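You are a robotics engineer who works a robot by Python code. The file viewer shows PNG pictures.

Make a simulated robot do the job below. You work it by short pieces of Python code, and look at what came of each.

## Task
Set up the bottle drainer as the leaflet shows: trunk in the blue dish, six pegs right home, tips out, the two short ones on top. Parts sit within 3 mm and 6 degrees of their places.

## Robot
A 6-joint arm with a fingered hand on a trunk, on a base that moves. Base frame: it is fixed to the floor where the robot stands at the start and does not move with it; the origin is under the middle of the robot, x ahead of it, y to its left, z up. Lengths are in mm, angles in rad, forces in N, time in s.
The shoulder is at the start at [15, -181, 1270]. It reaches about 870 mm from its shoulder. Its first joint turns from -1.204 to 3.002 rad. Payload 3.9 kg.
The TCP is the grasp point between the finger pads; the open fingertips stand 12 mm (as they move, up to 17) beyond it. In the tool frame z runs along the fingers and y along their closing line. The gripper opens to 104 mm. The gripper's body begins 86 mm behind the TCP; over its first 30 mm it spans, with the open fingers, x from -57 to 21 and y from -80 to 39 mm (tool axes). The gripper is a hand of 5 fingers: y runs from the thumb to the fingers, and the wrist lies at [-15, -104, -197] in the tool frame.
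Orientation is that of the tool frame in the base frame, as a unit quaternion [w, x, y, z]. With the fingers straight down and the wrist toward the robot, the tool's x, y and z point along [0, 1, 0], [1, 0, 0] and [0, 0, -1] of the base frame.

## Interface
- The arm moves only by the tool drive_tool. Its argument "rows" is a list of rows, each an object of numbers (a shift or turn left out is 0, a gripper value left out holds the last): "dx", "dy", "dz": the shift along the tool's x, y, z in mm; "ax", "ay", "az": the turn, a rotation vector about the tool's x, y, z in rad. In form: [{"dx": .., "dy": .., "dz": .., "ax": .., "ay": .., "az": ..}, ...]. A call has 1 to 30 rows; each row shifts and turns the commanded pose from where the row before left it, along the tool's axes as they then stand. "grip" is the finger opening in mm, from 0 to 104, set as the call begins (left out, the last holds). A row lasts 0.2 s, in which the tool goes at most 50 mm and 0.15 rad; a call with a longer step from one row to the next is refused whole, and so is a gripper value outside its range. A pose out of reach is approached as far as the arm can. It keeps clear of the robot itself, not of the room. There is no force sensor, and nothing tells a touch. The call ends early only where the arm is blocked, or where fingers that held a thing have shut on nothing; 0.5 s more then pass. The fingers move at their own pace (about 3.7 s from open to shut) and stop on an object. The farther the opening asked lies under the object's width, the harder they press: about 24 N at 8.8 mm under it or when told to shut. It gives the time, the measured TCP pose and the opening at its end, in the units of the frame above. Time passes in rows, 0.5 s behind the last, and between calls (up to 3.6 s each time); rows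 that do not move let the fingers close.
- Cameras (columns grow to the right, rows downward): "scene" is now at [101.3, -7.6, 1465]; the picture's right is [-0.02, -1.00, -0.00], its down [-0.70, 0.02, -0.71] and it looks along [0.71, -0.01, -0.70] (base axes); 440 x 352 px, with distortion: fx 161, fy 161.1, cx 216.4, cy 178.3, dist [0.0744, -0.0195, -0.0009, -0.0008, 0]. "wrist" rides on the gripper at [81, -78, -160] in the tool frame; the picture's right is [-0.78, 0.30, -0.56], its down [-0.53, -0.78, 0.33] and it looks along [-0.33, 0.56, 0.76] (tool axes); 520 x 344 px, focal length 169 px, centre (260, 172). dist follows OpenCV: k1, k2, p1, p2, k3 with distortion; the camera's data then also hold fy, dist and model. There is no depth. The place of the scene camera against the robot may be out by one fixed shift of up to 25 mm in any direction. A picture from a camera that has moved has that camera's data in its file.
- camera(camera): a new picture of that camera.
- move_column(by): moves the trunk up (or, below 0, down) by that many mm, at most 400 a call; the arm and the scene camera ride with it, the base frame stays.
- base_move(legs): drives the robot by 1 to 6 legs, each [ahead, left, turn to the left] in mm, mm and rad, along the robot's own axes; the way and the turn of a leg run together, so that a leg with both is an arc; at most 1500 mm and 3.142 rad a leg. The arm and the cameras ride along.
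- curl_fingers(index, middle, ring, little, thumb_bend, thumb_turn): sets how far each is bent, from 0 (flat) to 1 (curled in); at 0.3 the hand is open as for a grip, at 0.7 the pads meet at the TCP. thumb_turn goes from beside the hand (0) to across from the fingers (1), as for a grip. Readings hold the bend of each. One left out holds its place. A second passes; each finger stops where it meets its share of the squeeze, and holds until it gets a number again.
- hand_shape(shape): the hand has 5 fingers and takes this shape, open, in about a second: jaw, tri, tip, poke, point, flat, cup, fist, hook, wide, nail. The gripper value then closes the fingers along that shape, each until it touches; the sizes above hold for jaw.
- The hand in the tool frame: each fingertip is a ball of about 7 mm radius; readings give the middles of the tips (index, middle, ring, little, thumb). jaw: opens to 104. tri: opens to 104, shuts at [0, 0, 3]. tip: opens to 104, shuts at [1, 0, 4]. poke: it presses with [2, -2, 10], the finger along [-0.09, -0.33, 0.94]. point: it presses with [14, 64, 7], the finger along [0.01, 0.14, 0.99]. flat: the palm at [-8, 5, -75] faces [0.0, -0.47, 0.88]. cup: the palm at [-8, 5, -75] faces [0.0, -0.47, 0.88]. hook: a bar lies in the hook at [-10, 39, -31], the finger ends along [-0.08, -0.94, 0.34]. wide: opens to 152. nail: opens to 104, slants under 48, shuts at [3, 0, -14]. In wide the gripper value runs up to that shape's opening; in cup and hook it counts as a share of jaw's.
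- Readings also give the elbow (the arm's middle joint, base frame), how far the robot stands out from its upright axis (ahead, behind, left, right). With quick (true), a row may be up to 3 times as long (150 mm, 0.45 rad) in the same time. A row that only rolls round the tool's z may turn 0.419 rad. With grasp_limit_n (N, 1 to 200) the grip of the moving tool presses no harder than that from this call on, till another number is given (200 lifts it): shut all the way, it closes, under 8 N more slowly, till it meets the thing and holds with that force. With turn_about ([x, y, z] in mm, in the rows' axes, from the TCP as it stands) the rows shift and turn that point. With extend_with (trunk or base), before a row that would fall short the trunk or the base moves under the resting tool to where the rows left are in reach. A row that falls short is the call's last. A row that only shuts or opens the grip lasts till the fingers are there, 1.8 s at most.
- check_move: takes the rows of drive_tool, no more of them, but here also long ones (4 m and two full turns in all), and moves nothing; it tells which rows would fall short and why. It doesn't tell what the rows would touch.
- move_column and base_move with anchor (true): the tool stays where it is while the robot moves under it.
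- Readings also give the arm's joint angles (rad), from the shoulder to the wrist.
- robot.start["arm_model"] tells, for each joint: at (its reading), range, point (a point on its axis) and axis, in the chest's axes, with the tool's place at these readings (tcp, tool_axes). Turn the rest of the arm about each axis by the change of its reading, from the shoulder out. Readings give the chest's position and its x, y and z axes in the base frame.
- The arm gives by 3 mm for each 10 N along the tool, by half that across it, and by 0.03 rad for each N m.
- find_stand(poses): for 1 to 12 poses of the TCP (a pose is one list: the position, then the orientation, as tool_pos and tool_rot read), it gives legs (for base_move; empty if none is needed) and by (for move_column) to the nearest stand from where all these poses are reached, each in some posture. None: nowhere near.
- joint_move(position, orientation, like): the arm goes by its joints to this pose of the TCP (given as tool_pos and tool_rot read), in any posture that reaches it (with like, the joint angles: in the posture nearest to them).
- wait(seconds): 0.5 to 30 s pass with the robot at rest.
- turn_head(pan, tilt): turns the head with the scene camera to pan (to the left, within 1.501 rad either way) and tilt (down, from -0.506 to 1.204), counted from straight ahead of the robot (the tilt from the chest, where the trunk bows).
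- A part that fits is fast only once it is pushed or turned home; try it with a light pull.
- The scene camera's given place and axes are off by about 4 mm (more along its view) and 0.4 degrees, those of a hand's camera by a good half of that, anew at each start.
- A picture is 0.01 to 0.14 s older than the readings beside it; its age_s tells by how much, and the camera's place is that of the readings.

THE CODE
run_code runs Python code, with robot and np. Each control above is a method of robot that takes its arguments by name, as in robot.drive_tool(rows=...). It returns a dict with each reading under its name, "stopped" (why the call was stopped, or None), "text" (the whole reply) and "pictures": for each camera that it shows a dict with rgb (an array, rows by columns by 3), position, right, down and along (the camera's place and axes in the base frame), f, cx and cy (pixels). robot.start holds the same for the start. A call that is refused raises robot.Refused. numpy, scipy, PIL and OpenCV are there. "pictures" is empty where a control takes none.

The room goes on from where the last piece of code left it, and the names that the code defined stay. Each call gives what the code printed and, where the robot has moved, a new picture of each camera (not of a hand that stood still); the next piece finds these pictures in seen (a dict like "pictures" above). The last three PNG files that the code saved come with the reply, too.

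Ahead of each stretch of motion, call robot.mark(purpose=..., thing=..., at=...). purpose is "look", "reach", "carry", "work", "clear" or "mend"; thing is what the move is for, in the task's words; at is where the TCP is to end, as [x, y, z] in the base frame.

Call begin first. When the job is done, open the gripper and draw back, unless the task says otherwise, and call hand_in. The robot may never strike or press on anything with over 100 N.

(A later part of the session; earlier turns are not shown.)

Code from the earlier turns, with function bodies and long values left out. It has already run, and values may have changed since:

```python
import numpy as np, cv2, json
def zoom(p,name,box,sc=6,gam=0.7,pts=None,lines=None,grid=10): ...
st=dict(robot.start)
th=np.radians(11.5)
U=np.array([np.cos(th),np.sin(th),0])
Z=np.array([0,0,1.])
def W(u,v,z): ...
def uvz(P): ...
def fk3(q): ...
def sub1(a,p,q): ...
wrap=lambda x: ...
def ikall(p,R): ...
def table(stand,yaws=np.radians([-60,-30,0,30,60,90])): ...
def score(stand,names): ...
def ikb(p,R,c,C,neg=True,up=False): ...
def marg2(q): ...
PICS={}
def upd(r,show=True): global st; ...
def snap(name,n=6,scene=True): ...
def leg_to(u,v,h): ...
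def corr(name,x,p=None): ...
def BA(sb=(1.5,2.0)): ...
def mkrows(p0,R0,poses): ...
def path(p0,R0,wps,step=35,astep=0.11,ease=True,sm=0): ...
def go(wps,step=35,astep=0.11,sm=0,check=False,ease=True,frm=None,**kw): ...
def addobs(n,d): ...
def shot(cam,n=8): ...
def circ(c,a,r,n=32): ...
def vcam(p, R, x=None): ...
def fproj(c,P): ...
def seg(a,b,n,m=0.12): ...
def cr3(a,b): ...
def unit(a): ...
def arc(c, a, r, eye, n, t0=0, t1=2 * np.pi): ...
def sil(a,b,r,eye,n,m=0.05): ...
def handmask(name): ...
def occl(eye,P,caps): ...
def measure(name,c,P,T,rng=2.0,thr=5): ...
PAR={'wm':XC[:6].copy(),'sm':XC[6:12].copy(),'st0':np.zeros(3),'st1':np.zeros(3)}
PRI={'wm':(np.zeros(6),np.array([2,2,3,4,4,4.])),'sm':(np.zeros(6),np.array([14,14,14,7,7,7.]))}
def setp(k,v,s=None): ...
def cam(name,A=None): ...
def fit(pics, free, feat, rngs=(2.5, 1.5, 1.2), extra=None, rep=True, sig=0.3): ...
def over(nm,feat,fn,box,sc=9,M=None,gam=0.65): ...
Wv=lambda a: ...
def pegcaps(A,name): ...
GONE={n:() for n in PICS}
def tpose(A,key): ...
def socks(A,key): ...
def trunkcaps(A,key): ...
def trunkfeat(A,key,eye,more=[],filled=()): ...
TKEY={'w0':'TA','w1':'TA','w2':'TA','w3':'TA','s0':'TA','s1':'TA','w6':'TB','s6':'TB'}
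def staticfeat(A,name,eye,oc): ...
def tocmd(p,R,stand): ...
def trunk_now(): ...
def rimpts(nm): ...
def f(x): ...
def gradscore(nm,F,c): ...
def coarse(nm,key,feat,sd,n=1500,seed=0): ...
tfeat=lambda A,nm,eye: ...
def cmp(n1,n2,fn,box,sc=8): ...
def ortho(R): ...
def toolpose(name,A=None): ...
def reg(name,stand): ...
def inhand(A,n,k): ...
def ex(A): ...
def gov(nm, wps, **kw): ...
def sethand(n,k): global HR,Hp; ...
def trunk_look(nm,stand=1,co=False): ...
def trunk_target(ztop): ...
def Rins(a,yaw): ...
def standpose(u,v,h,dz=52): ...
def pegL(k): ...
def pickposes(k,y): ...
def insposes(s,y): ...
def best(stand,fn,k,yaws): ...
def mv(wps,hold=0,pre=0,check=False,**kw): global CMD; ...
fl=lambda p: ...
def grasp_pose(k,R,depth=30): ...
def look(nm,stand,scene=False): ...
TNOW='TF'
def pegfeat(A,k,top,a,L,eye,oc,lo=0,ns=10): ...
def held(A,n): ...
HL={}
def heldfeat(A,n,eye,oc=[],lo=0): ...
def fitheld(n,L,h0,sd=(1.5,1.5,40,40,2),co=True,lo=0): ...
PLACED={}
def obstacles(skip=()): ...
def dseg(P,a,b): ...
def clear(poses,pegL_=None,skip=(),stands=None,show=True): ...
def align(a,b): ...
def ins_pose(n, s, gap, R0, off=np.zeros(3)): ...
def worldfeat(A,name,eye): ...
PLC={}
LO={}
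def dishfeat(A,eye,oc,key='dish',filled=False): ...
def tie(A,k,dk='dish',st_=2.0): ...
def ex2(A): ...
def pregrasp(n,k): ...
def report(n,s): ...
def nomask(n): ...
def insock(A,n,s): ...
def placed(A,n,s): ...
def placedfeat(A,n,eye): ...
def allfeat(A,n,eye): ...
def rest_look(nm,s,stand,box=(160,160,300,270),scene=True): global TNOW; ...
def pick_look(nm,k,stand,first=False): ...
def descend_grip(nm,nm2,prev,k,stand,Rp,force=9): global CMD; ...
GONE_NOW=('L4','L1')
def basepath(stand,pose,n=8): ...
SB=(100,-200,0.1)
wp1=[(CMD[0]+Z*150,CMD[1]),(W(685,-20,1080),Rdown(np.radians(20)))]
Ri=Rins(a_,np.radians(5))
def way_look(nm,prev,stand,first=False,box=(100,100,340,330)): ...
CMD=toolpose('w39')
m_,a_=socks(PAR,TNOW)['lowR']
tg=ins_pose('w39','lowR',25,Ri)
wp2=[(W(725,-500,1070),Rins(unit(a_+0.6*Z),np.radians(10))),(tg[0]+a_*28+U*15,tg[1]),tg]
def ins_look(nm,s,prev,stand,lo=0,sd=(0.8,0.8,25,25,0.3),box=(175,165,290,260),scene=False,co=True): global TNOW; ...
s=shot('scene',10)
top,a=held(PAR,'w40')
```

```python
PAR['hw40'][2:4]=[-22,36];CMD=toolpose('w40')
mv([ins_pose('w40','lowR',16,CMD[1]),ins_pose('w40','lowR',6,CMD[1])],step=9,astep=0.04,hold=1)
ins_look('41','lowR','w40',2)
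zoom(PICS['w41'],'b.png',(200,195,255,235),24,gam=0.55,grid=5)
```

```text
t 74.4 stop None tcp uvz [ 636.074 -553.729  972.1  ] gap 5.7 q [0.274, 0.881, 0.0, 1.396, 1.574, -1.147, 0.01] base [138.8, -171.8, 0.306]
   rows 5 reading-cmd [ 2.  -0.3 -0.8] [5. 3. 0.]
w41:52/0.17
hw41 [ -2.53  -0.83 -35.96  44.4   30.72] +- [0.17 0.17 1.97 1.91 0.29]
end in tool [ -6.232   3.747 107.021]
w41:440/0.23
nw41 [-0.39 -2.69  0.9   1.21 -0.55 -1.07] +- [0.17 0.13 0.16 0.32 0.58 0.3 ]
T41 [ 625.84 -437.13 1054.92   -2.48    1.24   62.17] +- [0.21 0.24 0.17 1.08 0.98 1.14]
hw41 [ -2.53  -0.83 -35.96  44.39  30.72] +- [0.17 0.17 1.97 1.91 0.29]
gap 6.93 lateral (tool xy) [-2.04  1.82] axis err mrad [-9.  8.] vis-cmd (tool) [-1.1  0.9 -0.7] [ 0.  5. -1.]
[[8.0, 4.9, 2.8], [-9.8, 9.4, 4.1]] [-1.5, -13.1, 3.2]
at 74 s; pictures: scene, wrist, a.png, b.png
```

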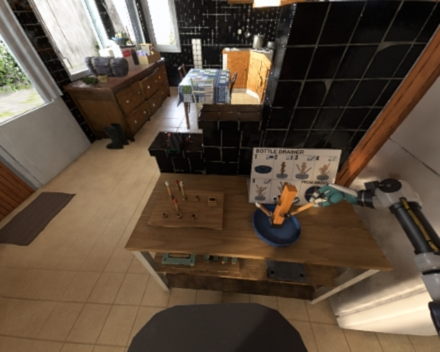

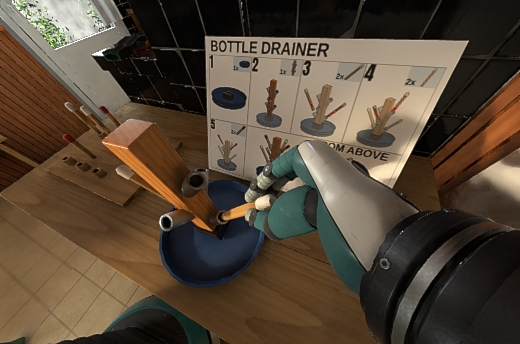

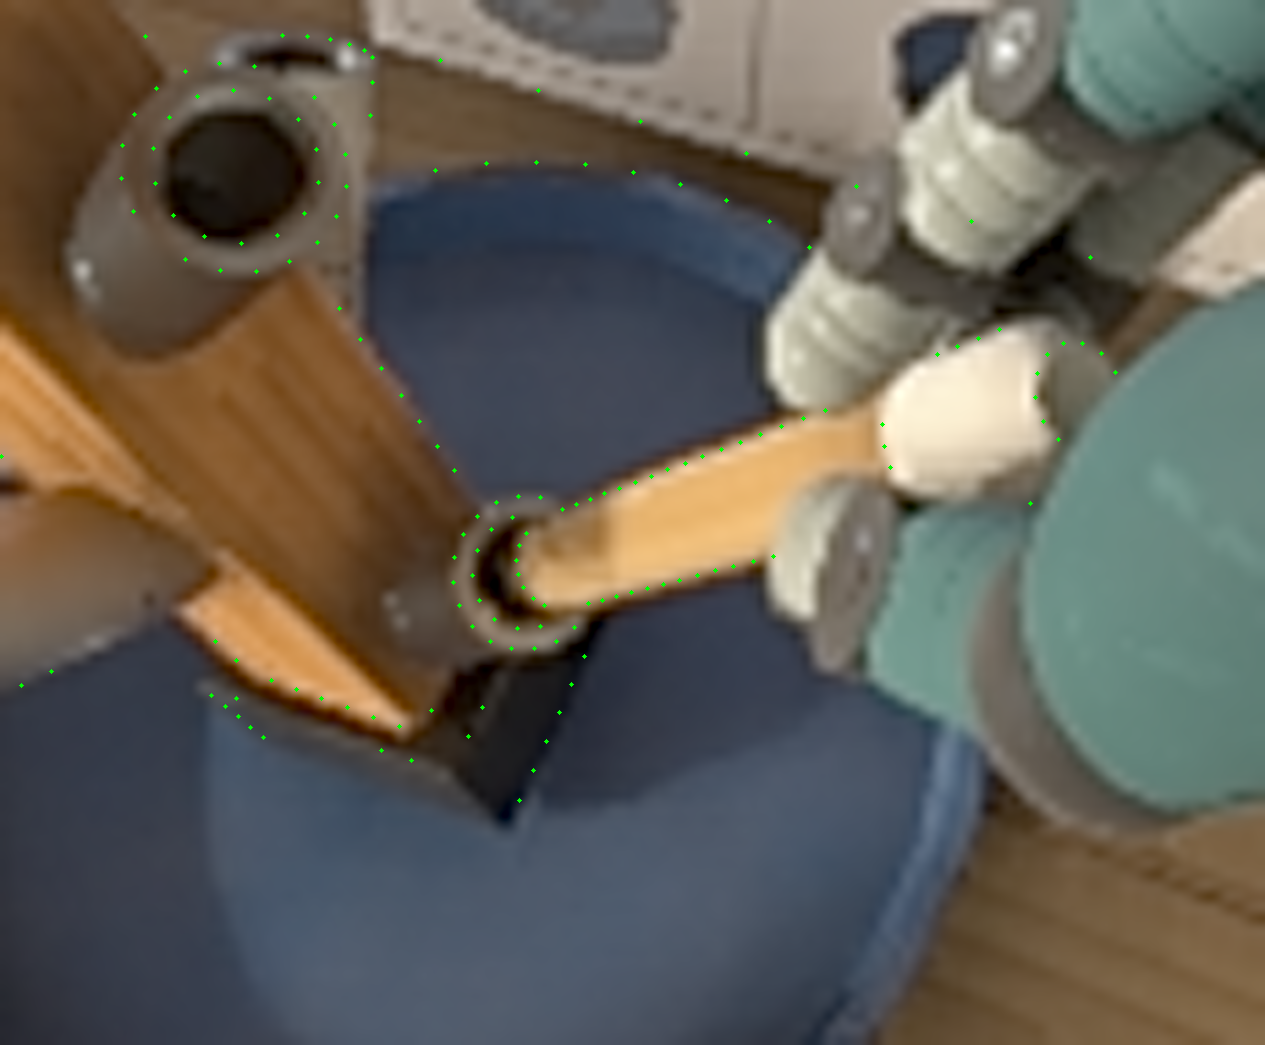

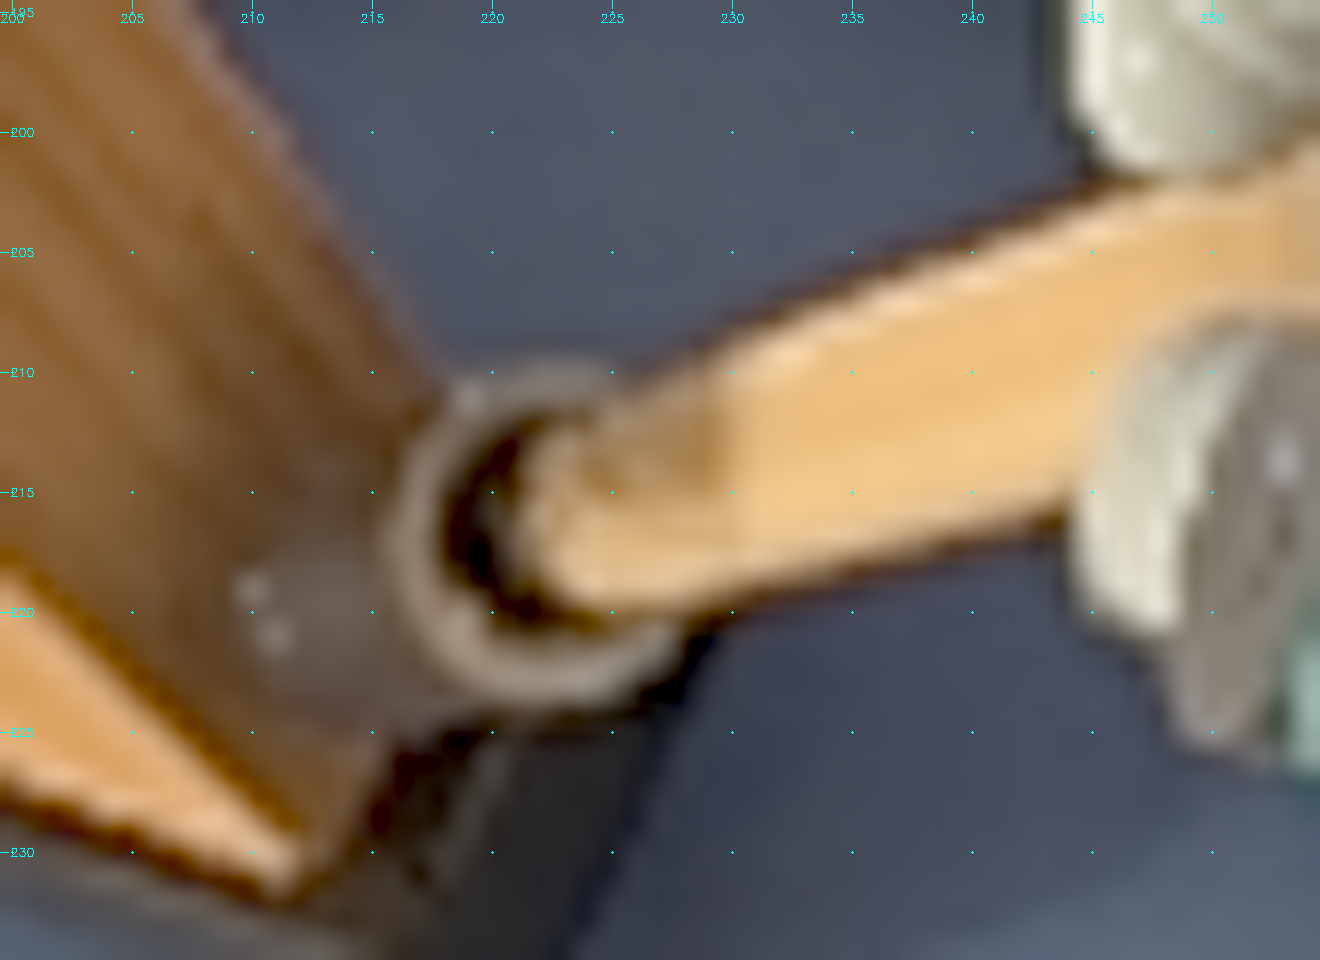

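```python
PAR['hw41'][2:4]+=[4,-4];CMD=toolpose('w41')
mv([ins_pose('w41','lowR',3,CMD[1]),ins_pose('w41','lowR',-10,CMD[1])],step=3.5,astep=0.012,ease=False,hold=1)
ins_look('42','lowR','w41',2,lo=25,sd=(0.5,0.5,20,20,1.5))
```

```text
t 76.0 stop None tcp uvz [ 633.772 -543.974  961.1  ] gap 7.4 q [0.257, 0.857, 0.0, 1.414, 1.545, -1.133, 0.021] base [138.8, -171.8, 0.306]
   rows 6 reading-cmd [ 0.5 -0.8  0.7] [-5.  1. -4.]
w42:38/0.25
hw42 [ -1.53  -0.42 -25.7   11.63  30.41] +- [ 0.3   0.31 10.64 10.38  0.77]
end in tool [ -4.189   0.782 107.459]
w42:394/0.27
nw42 [-0.07 -1.5  -0.43  0.99 -0.6  -1.01] +- [0.2  0.18 0.16 0.33 0.6  0.35]
T42 [ 626.12 -437.   1055.21   -1.91    0.48   54.7 ] +- [0.24 0.26 0.17 1.1  0.99 1.23]
hw42 [ -1.51  -0.43 -24.96  10.95  30.62] +- [ 0.3   0.31 10.57 10.33  0.77]
gap -9.09 lateral (tool xy) [ 0.1  -2.39] axis err mrad [ -0. -35.] vis-cmd (tool) [-0.5  0.4 -1. ] [ 0. -7.  4.]
[[8.0, 4.9, 2.8], [-8.7, 10.0, 3.0]] [-0.5, -12.0, 2.2]
at 76 s; pictures: scene, wrist, a.png
```

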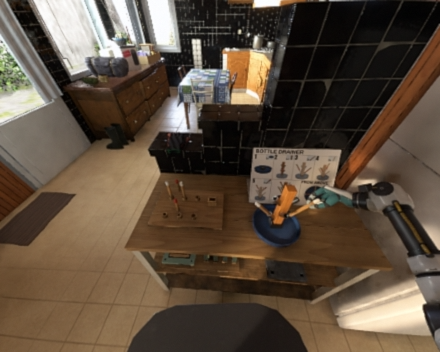

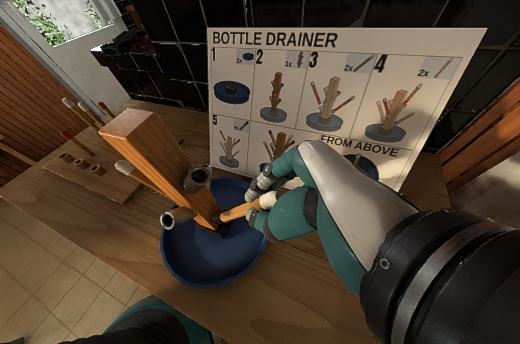

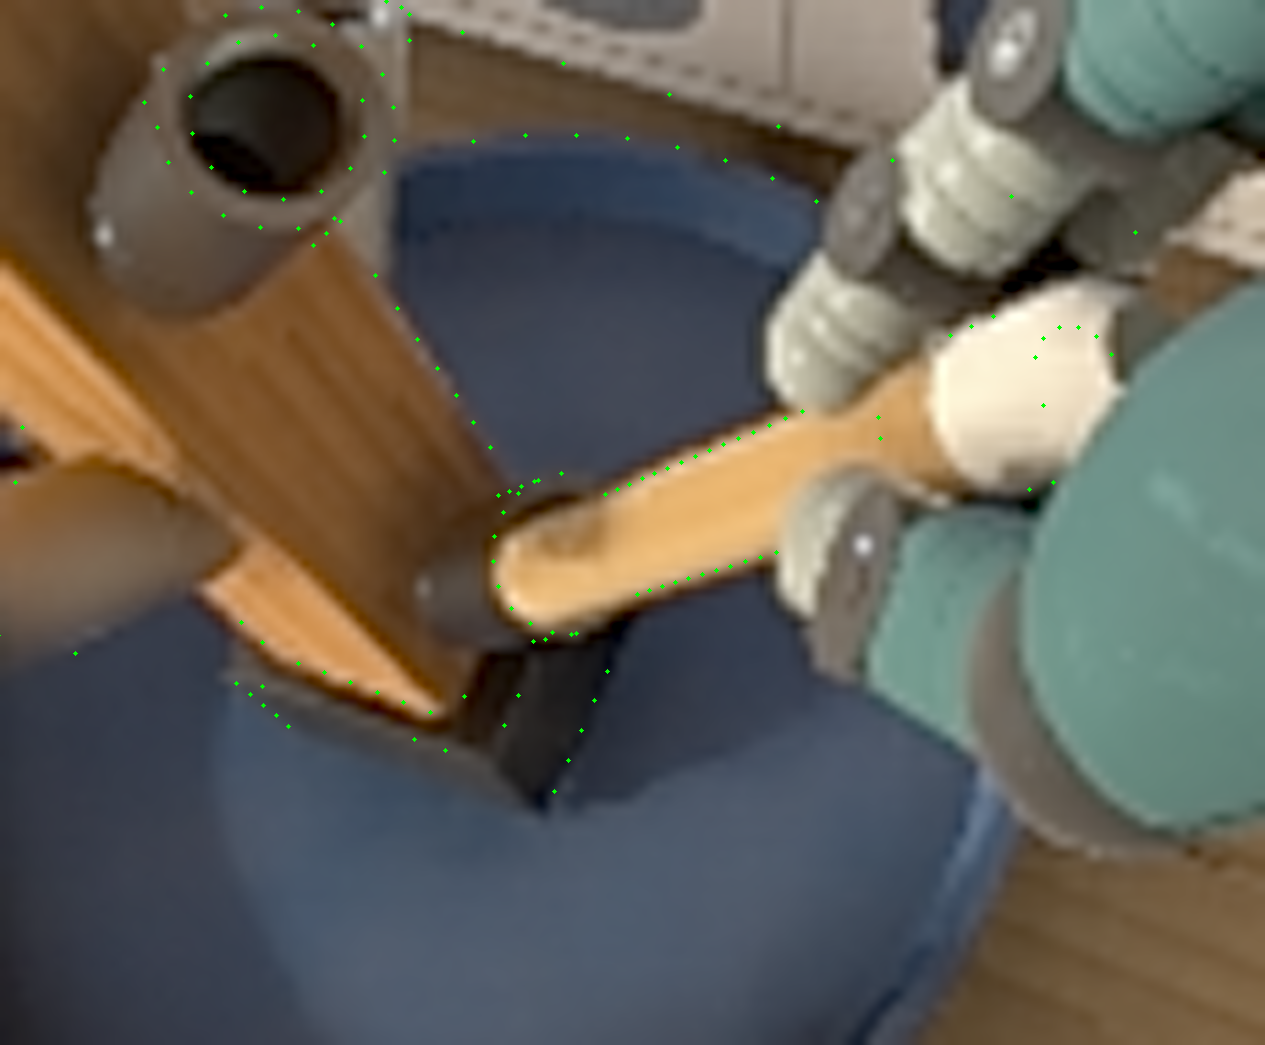

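```python
n='w42';LO[n]=0
fitheld(n,HL[n],[-2,-0.3,0,0,38],sd=(1,1,30,30,3))
M=fit([n],['n'+n,'T42','h'+n],allfeat,rngs=(1.2,1.0),extra=lambda A:tie(A,'T42',st_=3),rep=2);report(n,'lowR')
over(n,allfeat,'a.png',(195,175,295,245),13,M)
zoom(PICS['w42'],'b.png',(200,195,255,235),24,gam=0.55,grid=5)
zoom(PICS['w39'],'c.png',(200,195,255,235),24,gam=0.55,grid=5)
```

```text
w42:50/0.14
hw42 [ -1.41  -0.4   -1.34 -13.86  39.53] +- [0.5  0.52 2.76 3.24 1.03]
end in tool [-1.532 -1.703 98.375]
w42:411/0.20
nw42 [-0.73 -2.48 -0.3   1.39 -1.17 -1.98] +- [0.17 0.13 0.16 0.32 0.59 0.31]
T42 [ 625.63 -436.75 1055.05   -2.95    0.96   52.51] +- [0.21 0.22 0.17 1.   0.98 1.18]
hw42 [ -1.41  -0.4   -1.34 -13.86  39.53] +- [0.5  0.52 2.76 3.24 1.03]
gap 0.71 lateral (tool xy) [ 1.93 -4.5 ] axis err mrad [ 24. -60.] vis-cmd (tool) [-1.  -0.5 -1.6] [-1. -7.  4.]
at 76 s; pictures: a.png, b.png, c.png
```

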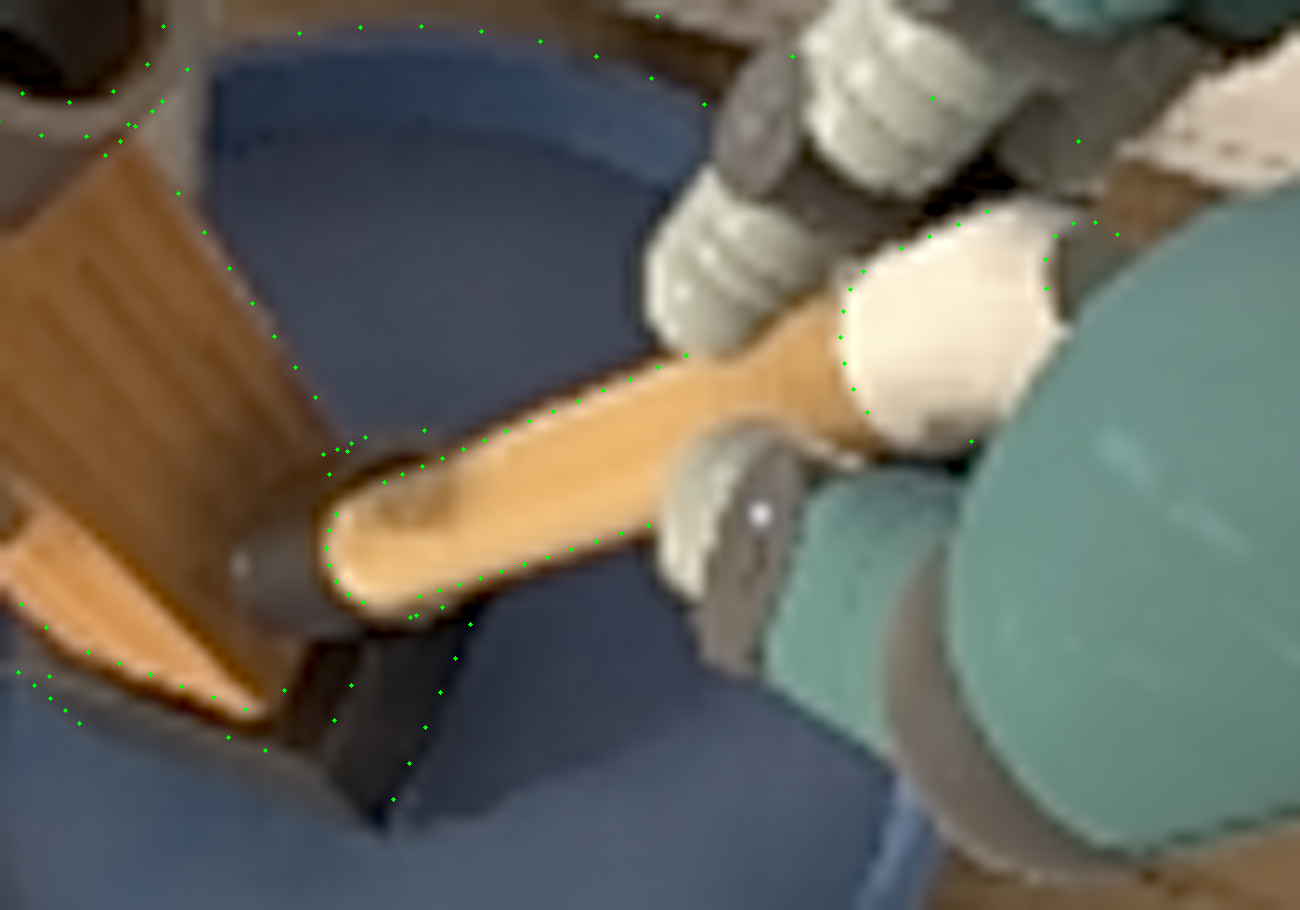

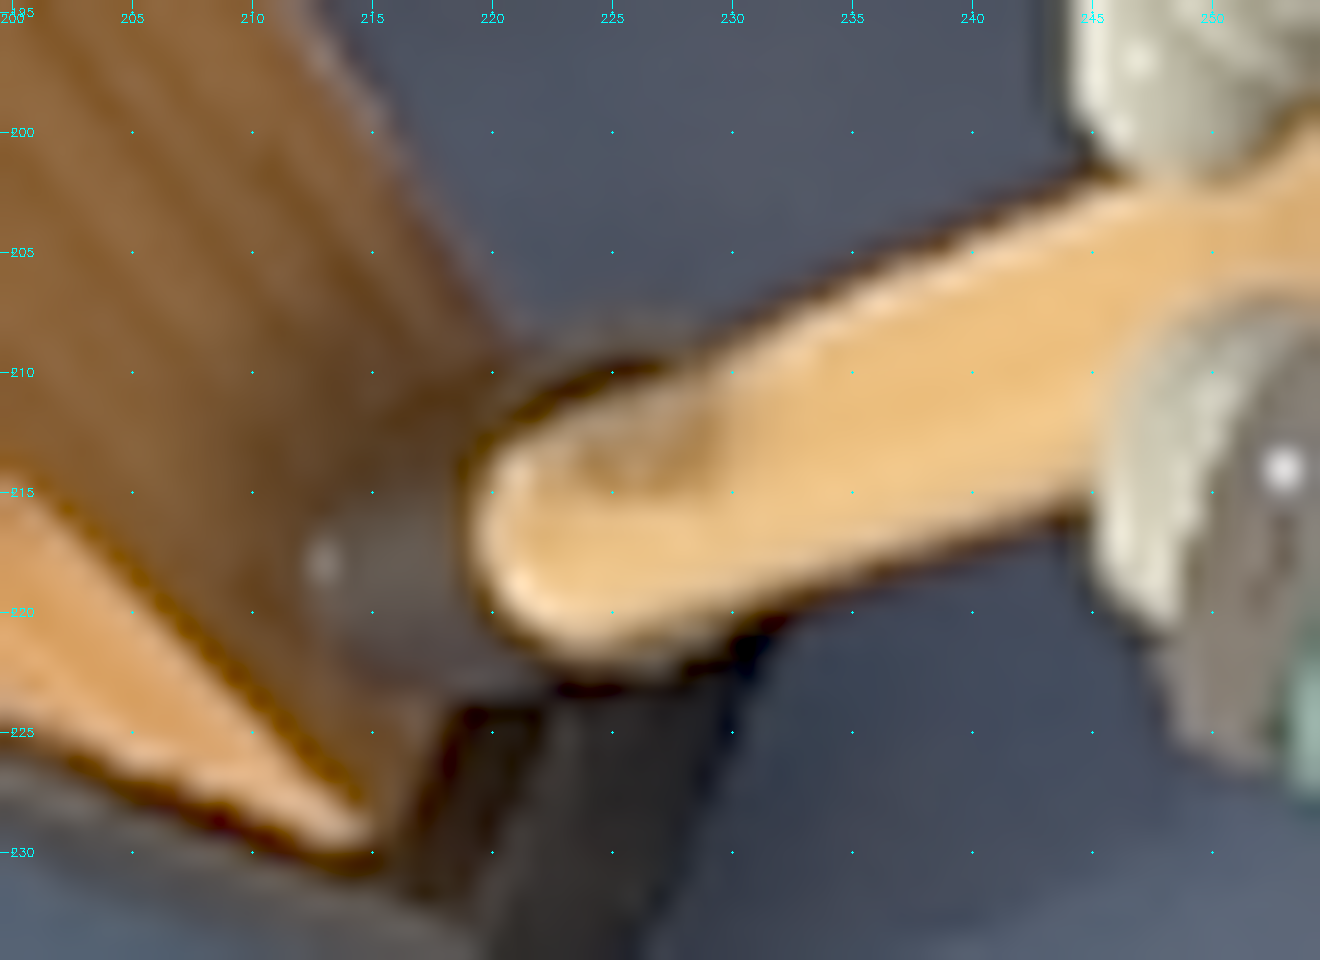

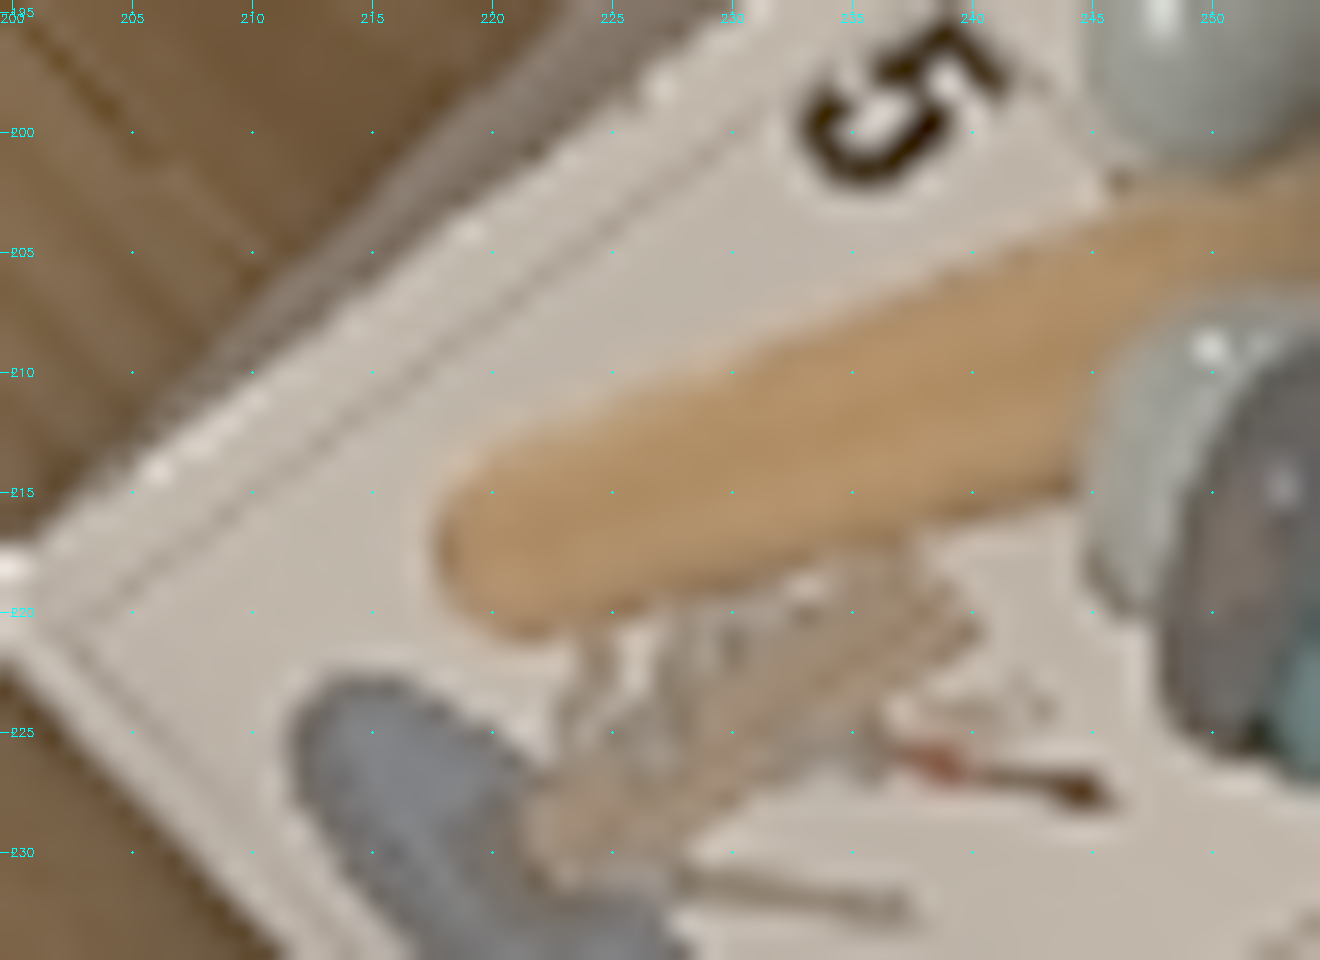

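```python
m_,a_=socks(PAR,TNOW)['lowR'];tg=ins_pose('w42','lowR',3,CMD[1])
robot.mark(purpose='mend',thing='long peg',at=fl(tg[0]))
t,R=toolpose('w42');CMD=(t-a_*1.0,R)
mv([(t+a_*3,R),tg],step=3,astep=0.022,ease=False,hold=1)
ins_look('43','lowR','w42',2,sd=(0.8,0.8,35,35,0.8))
zoom(PICS['w43'],'b.png',(200,195,255,235),24,gam=0.55,grid=5)
```

```text
t 77.5 stop None tcp uvz [ 632.164 -543.851  962.2  ] gap 6.9 q [0.183, 0.895, 0.0, 1.485, 1.562, -1.026, 0.035] base [138.8, -171.8, 0.306]
   rows 6 reading-cmd [ 0.6  2.5 -0.9] [ 4.  3. 10.]
w43:51/0.17
hw43 [-1.   -0.53  7.96 -9.58 39.38] +- [0.31 0.32 2.25 2.52 0.61]
end in tool [-0.244 -1.431 98.526]
w43:438/0.22
nw43 [ 0.01 -2.61 -0.38  0.35 -1.36 -1.57] +- [0.17 0.13 0.17 0.34 0.62 0.29]
T43 [ 625.87 -436.96 1055.1    -3.13    2.91   52.26] +- [0.21 0.22 0.17 0.96 0.99 1.12]
hw43 [-1.   -0.52  7.96 -9.58 39.38] +- [0.31 0.32 2.25 2.52 0.61]
gap 1.63 lateral (tool xy) [ 2.51 -0.46] axis err mrad [13.  0.] vis-cmd (tool) [ 0.7 -0.4  1. ] [ 5.  4. -5.]
[[8.2, 6.4, 2.4], [-8.7, 10.0, 3.0]] [-1.1, -11.9, 3.3]
at 77 s; pictures: scene, wrist, a.png, b.png
```

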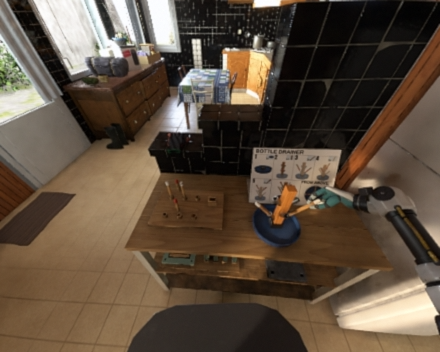

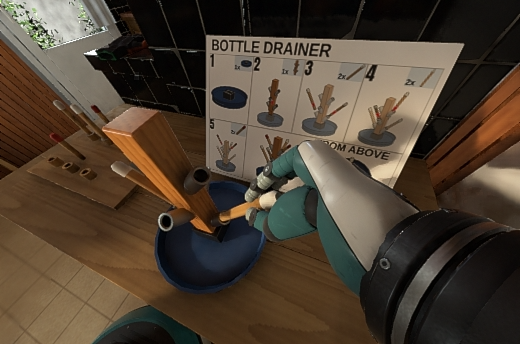

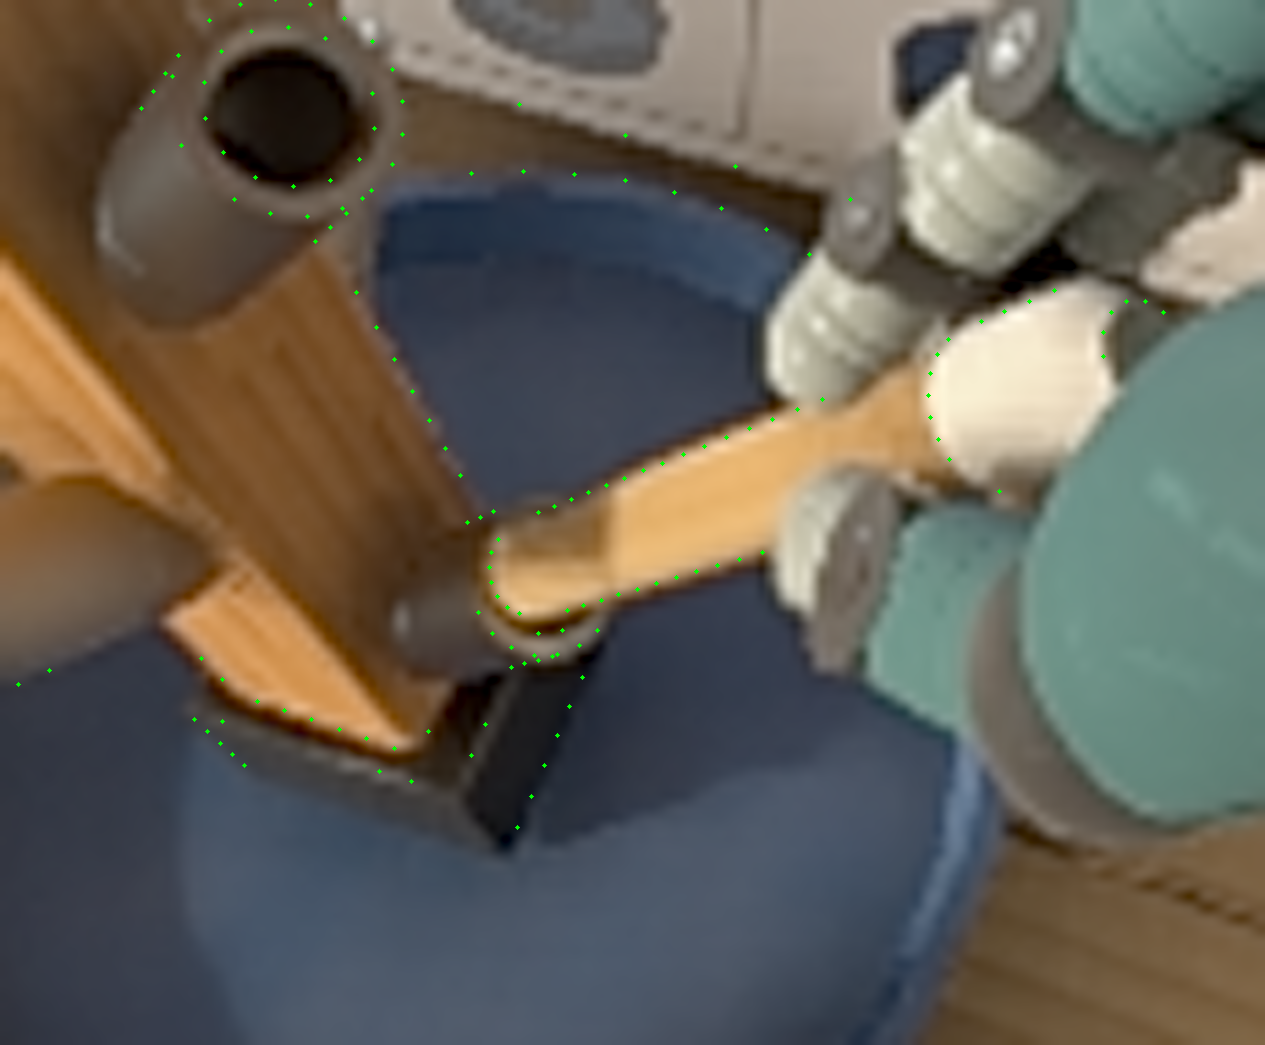

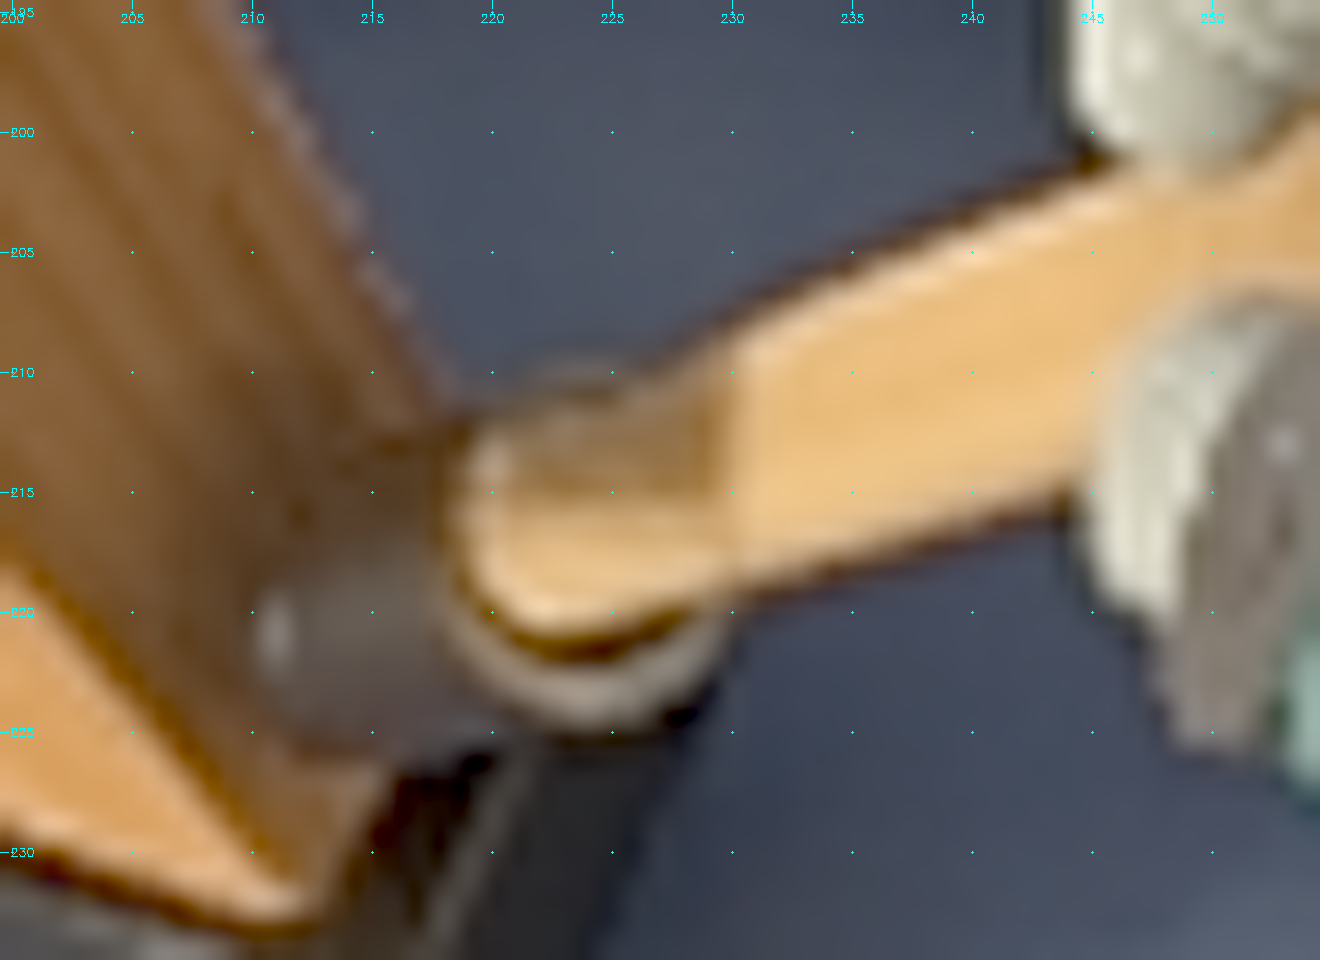

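```python
def shift_to(n,s,gaps,gain=1.0,**kw):
    global CMD
    t,R=toolpose(n);top,a=held(PAR,n);m,ax=socks(PAR,TKEY[n])[s];e=top-a*HL[n]-m;g=e@ax;lat=e-ax*g;CMD=(t,R)
    mv([(t-lat*gain+ax*(gg-g),R) for gg in gaps],**kw)
shift_to('w43','lowR',[1.3,-3],step=2.3,ease=False,hold=1)
ins_look('44','lowR','w43',2,lo=12,sd=(0.6,0.6,20,20,2.5))
zoom(PICS['w44'],'b.png',(200,195,255,235),24,gam=0.55,grid=5)
```

```text
t 78.3 stop None tcp uvz [ 630.698 -542.532  958.3  ] gap 6.9 q [0.187, 0.881, 0.0, 1.473, 1.555, -1.028, 0.024] base [138.8, -171.8, 0.306]
   rows 4 reading-cmd [-0.9  1.6  0.7] [1. 2. 3.]
w44:44/0.17
hw44 [ -0.88  -0.62   9.29 -11.63  39.54] +- [0.36 0.37 9.69 9.72 0.92]
end in tool [-0.008 -1.722 98.361]
w44:431/0.20
nw44 [-0.23 -2.16  0.86  0.44 -1.63 -3.33] +- [0.17 0.13 0.17 0.33 0.61 0.29]
T44 [ 625.56 -436.64 1054.89   -3.78    1.77   52.26] +- [0.21 0.21 0.17 0.92 0.98 1.11]
hw44 [ -0.88  -0.62   9.29 -11.63  39.54] +- [0.36 0.37 9.69 9.72 0.92]
gap -2.37 lateral (tool xy) [ 0.3  -0.77] axis err mrad [15. -2.] vis-cmd (tool) [ 0.2 -0.6 -0.2] [-1. -0. -1.]
[[8.2, 6.4, 2.4], [-8.7, 10.0, 3.0]] [-1.1, -11.9, 3.3]
at 78 s; pictures: scene, wrist, a.png, b.png
```

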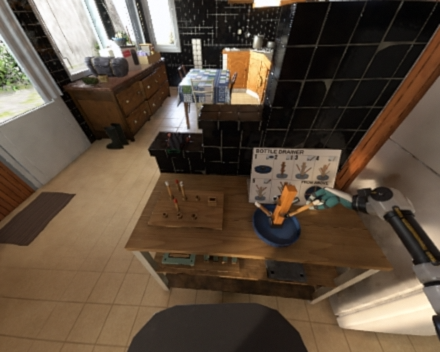

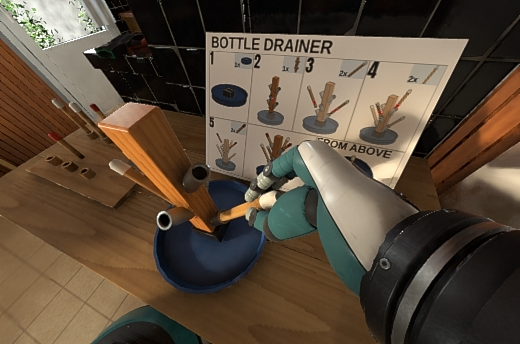

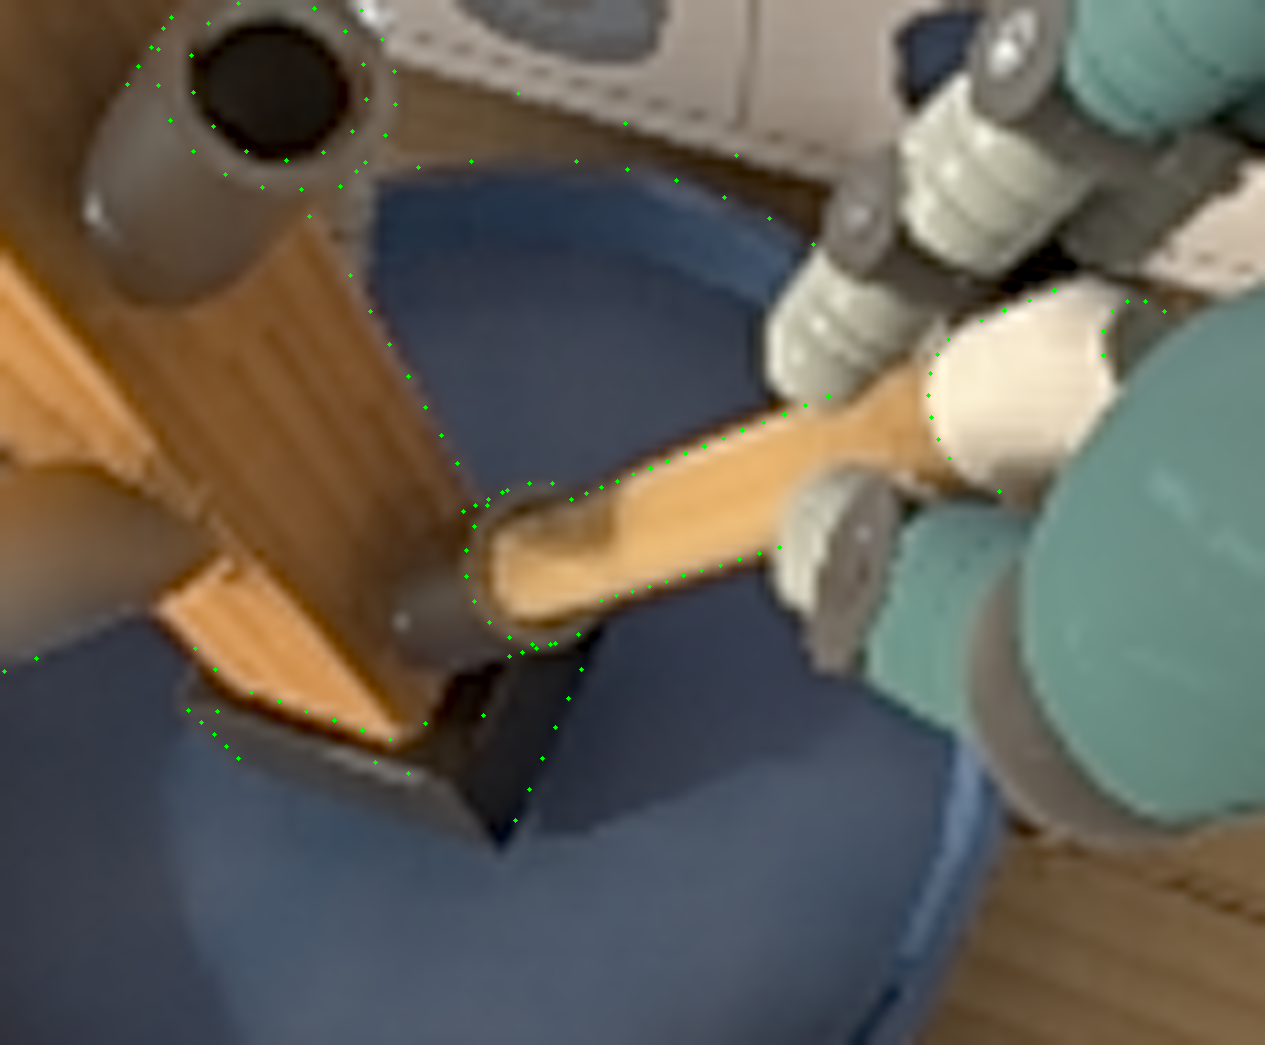

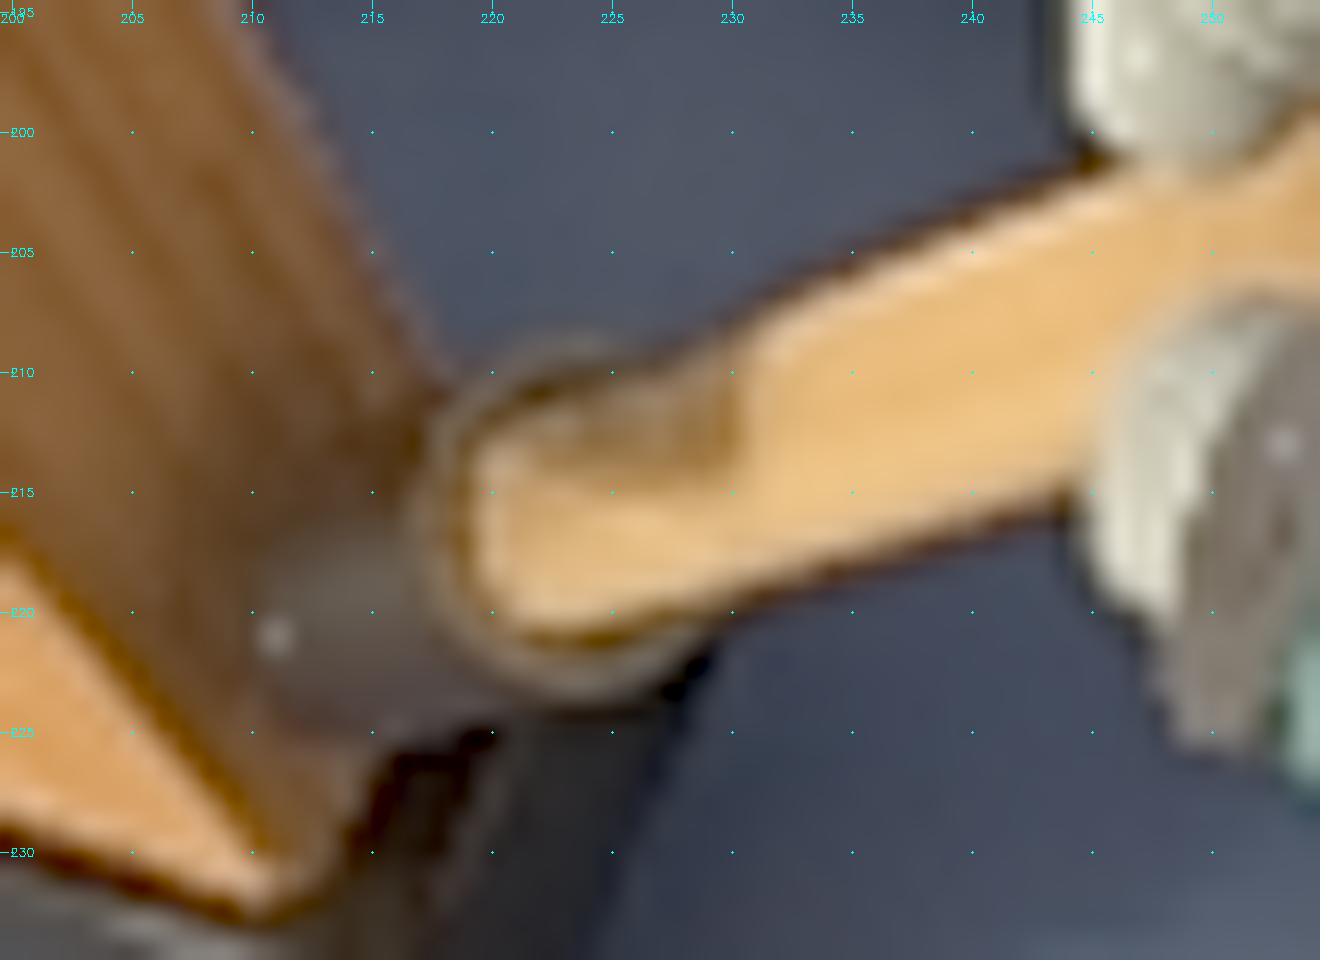

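```python
def push_home(prev,n1,n2,s,stand,thing):
    global CMD
    m,ax=socks(PAR,TNOW)[s]
    robot.mark(purpose='work',thing=thing,at=fl(ins_pose(prev,s,-30,toolpose(prev)[1])[0]))
    shift_to(prev,s,[-11],gain=0.7,step=3,ease=False)
    g=ins_look(n1,s,prev,stand,lo=30,sd=(0.6,0.6,20,20,4))
    if g>-8 or abs(PAR['hw'+n1][4]-PAR['h'+prev][4])>2.5: print('NOT IN');return False
    CMD=toolpose('w'+n1);mv([ins_pose('w'+n1,s,-34.5,CMD[1])],step=5,hold=1)
    ins_look(n2,s,'w'+n1,stand,lo=45,sd=(0.6,0.6,20,20,4),scene=True);return True
push_home('w44','45','46','lowR',2,'long peg')
```

```text
t 79.3 stop None tcp uvz [ 632.007 -538.105  950.4  ] gap 6.5 q [0.187, 0.86, 0.0, 1.471, 1.534, -1.026, 0.023] base [138.8, -171.8, 0.306]
   rows 3 reading-cmd [ 0.7  0.7 -0.7] [1. 3. 2.]
w45:44/0.13
hw45 [ -0.38  -0.53  16.33 -23.98  39.16] +- [0.36 0.37 9.47 9.71 0.91]
end in tool [ 1.172 -2.802 98.716]
w45:430/0.22
nw45 [ 0.1  -2.37 -0.45 -0.61 -3.23 -2.5 ] +- [0.16 0.12 0.17 0.33 0.62 0.28]
T45 [ 625.69 -436.52 1054.84   -3.76    2.62   51.66] +- [0.21 0.21 0.17 0.92 1.01 1.08]
hw45 [ -0.4   -0.51   9.2  -17.26  39.48] +- [0.35 0.37 5.01 5.32 0.85]
gap -11.45 lateral (tool xy) [0.26 0.03] axis err mrad [15. -7.] vis-cmd (tool) [-0.3  0.6  0.5] [-0.  1.  0.]
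[[8.4, 6.4, 4.4], [-8.7, 10.0, 3.0]] [0.6, -11.7, 3.5]
t 81.1 stop None tcp uvz [ 631.363 -525.217  939.5  ] gap 8.5 q [0.161, 0.82, 0.0, 1.506, 1.466, -0.991, 0.044] base [138.8, -171.9, 0.306]
   rows 7 reading-cmd [ 1.1 -2.1  6. ] [-2. -3. -2.]
w46:36/0.13
hw46 [ -0.51  -0.71  14.59 -26.09  40.79] +- [ 0.37  0.39 10.48 11.17  0.96]
end in tool [ 0.851 -3.138 97.083]
w46:453/0.23
nw46 [-0.45 -2.27 -0.69 -0.66 -1.18 -1.03] +- [0.15 0.13 0.16 0.33 0.62 0.26]
T46 [ 625.64 -436.91 1055.04   -2.85    2.01   55.5 ] +- [0.2  0.19 0.16 0.81 0.95 0.95]
hw46 [ -0.51  -0.71  13.89 -24.98  40.83] +- [0.36 0.38 6.03 6.57 0.9 ]
gap -28.14 lateral (tool xy) [-0.05 -0.08] axis err mrad [1. 1.] vis-cmd (tool) [-0.3  0.5 -5.3] [-7. -3.  1.]
[[8.0, 5.9, 2.6], [-8.9, 9.0, 2.5]] [0.4, -11.3, 2.4]
at 81 s; pictures: scene, wrist, a.png
```

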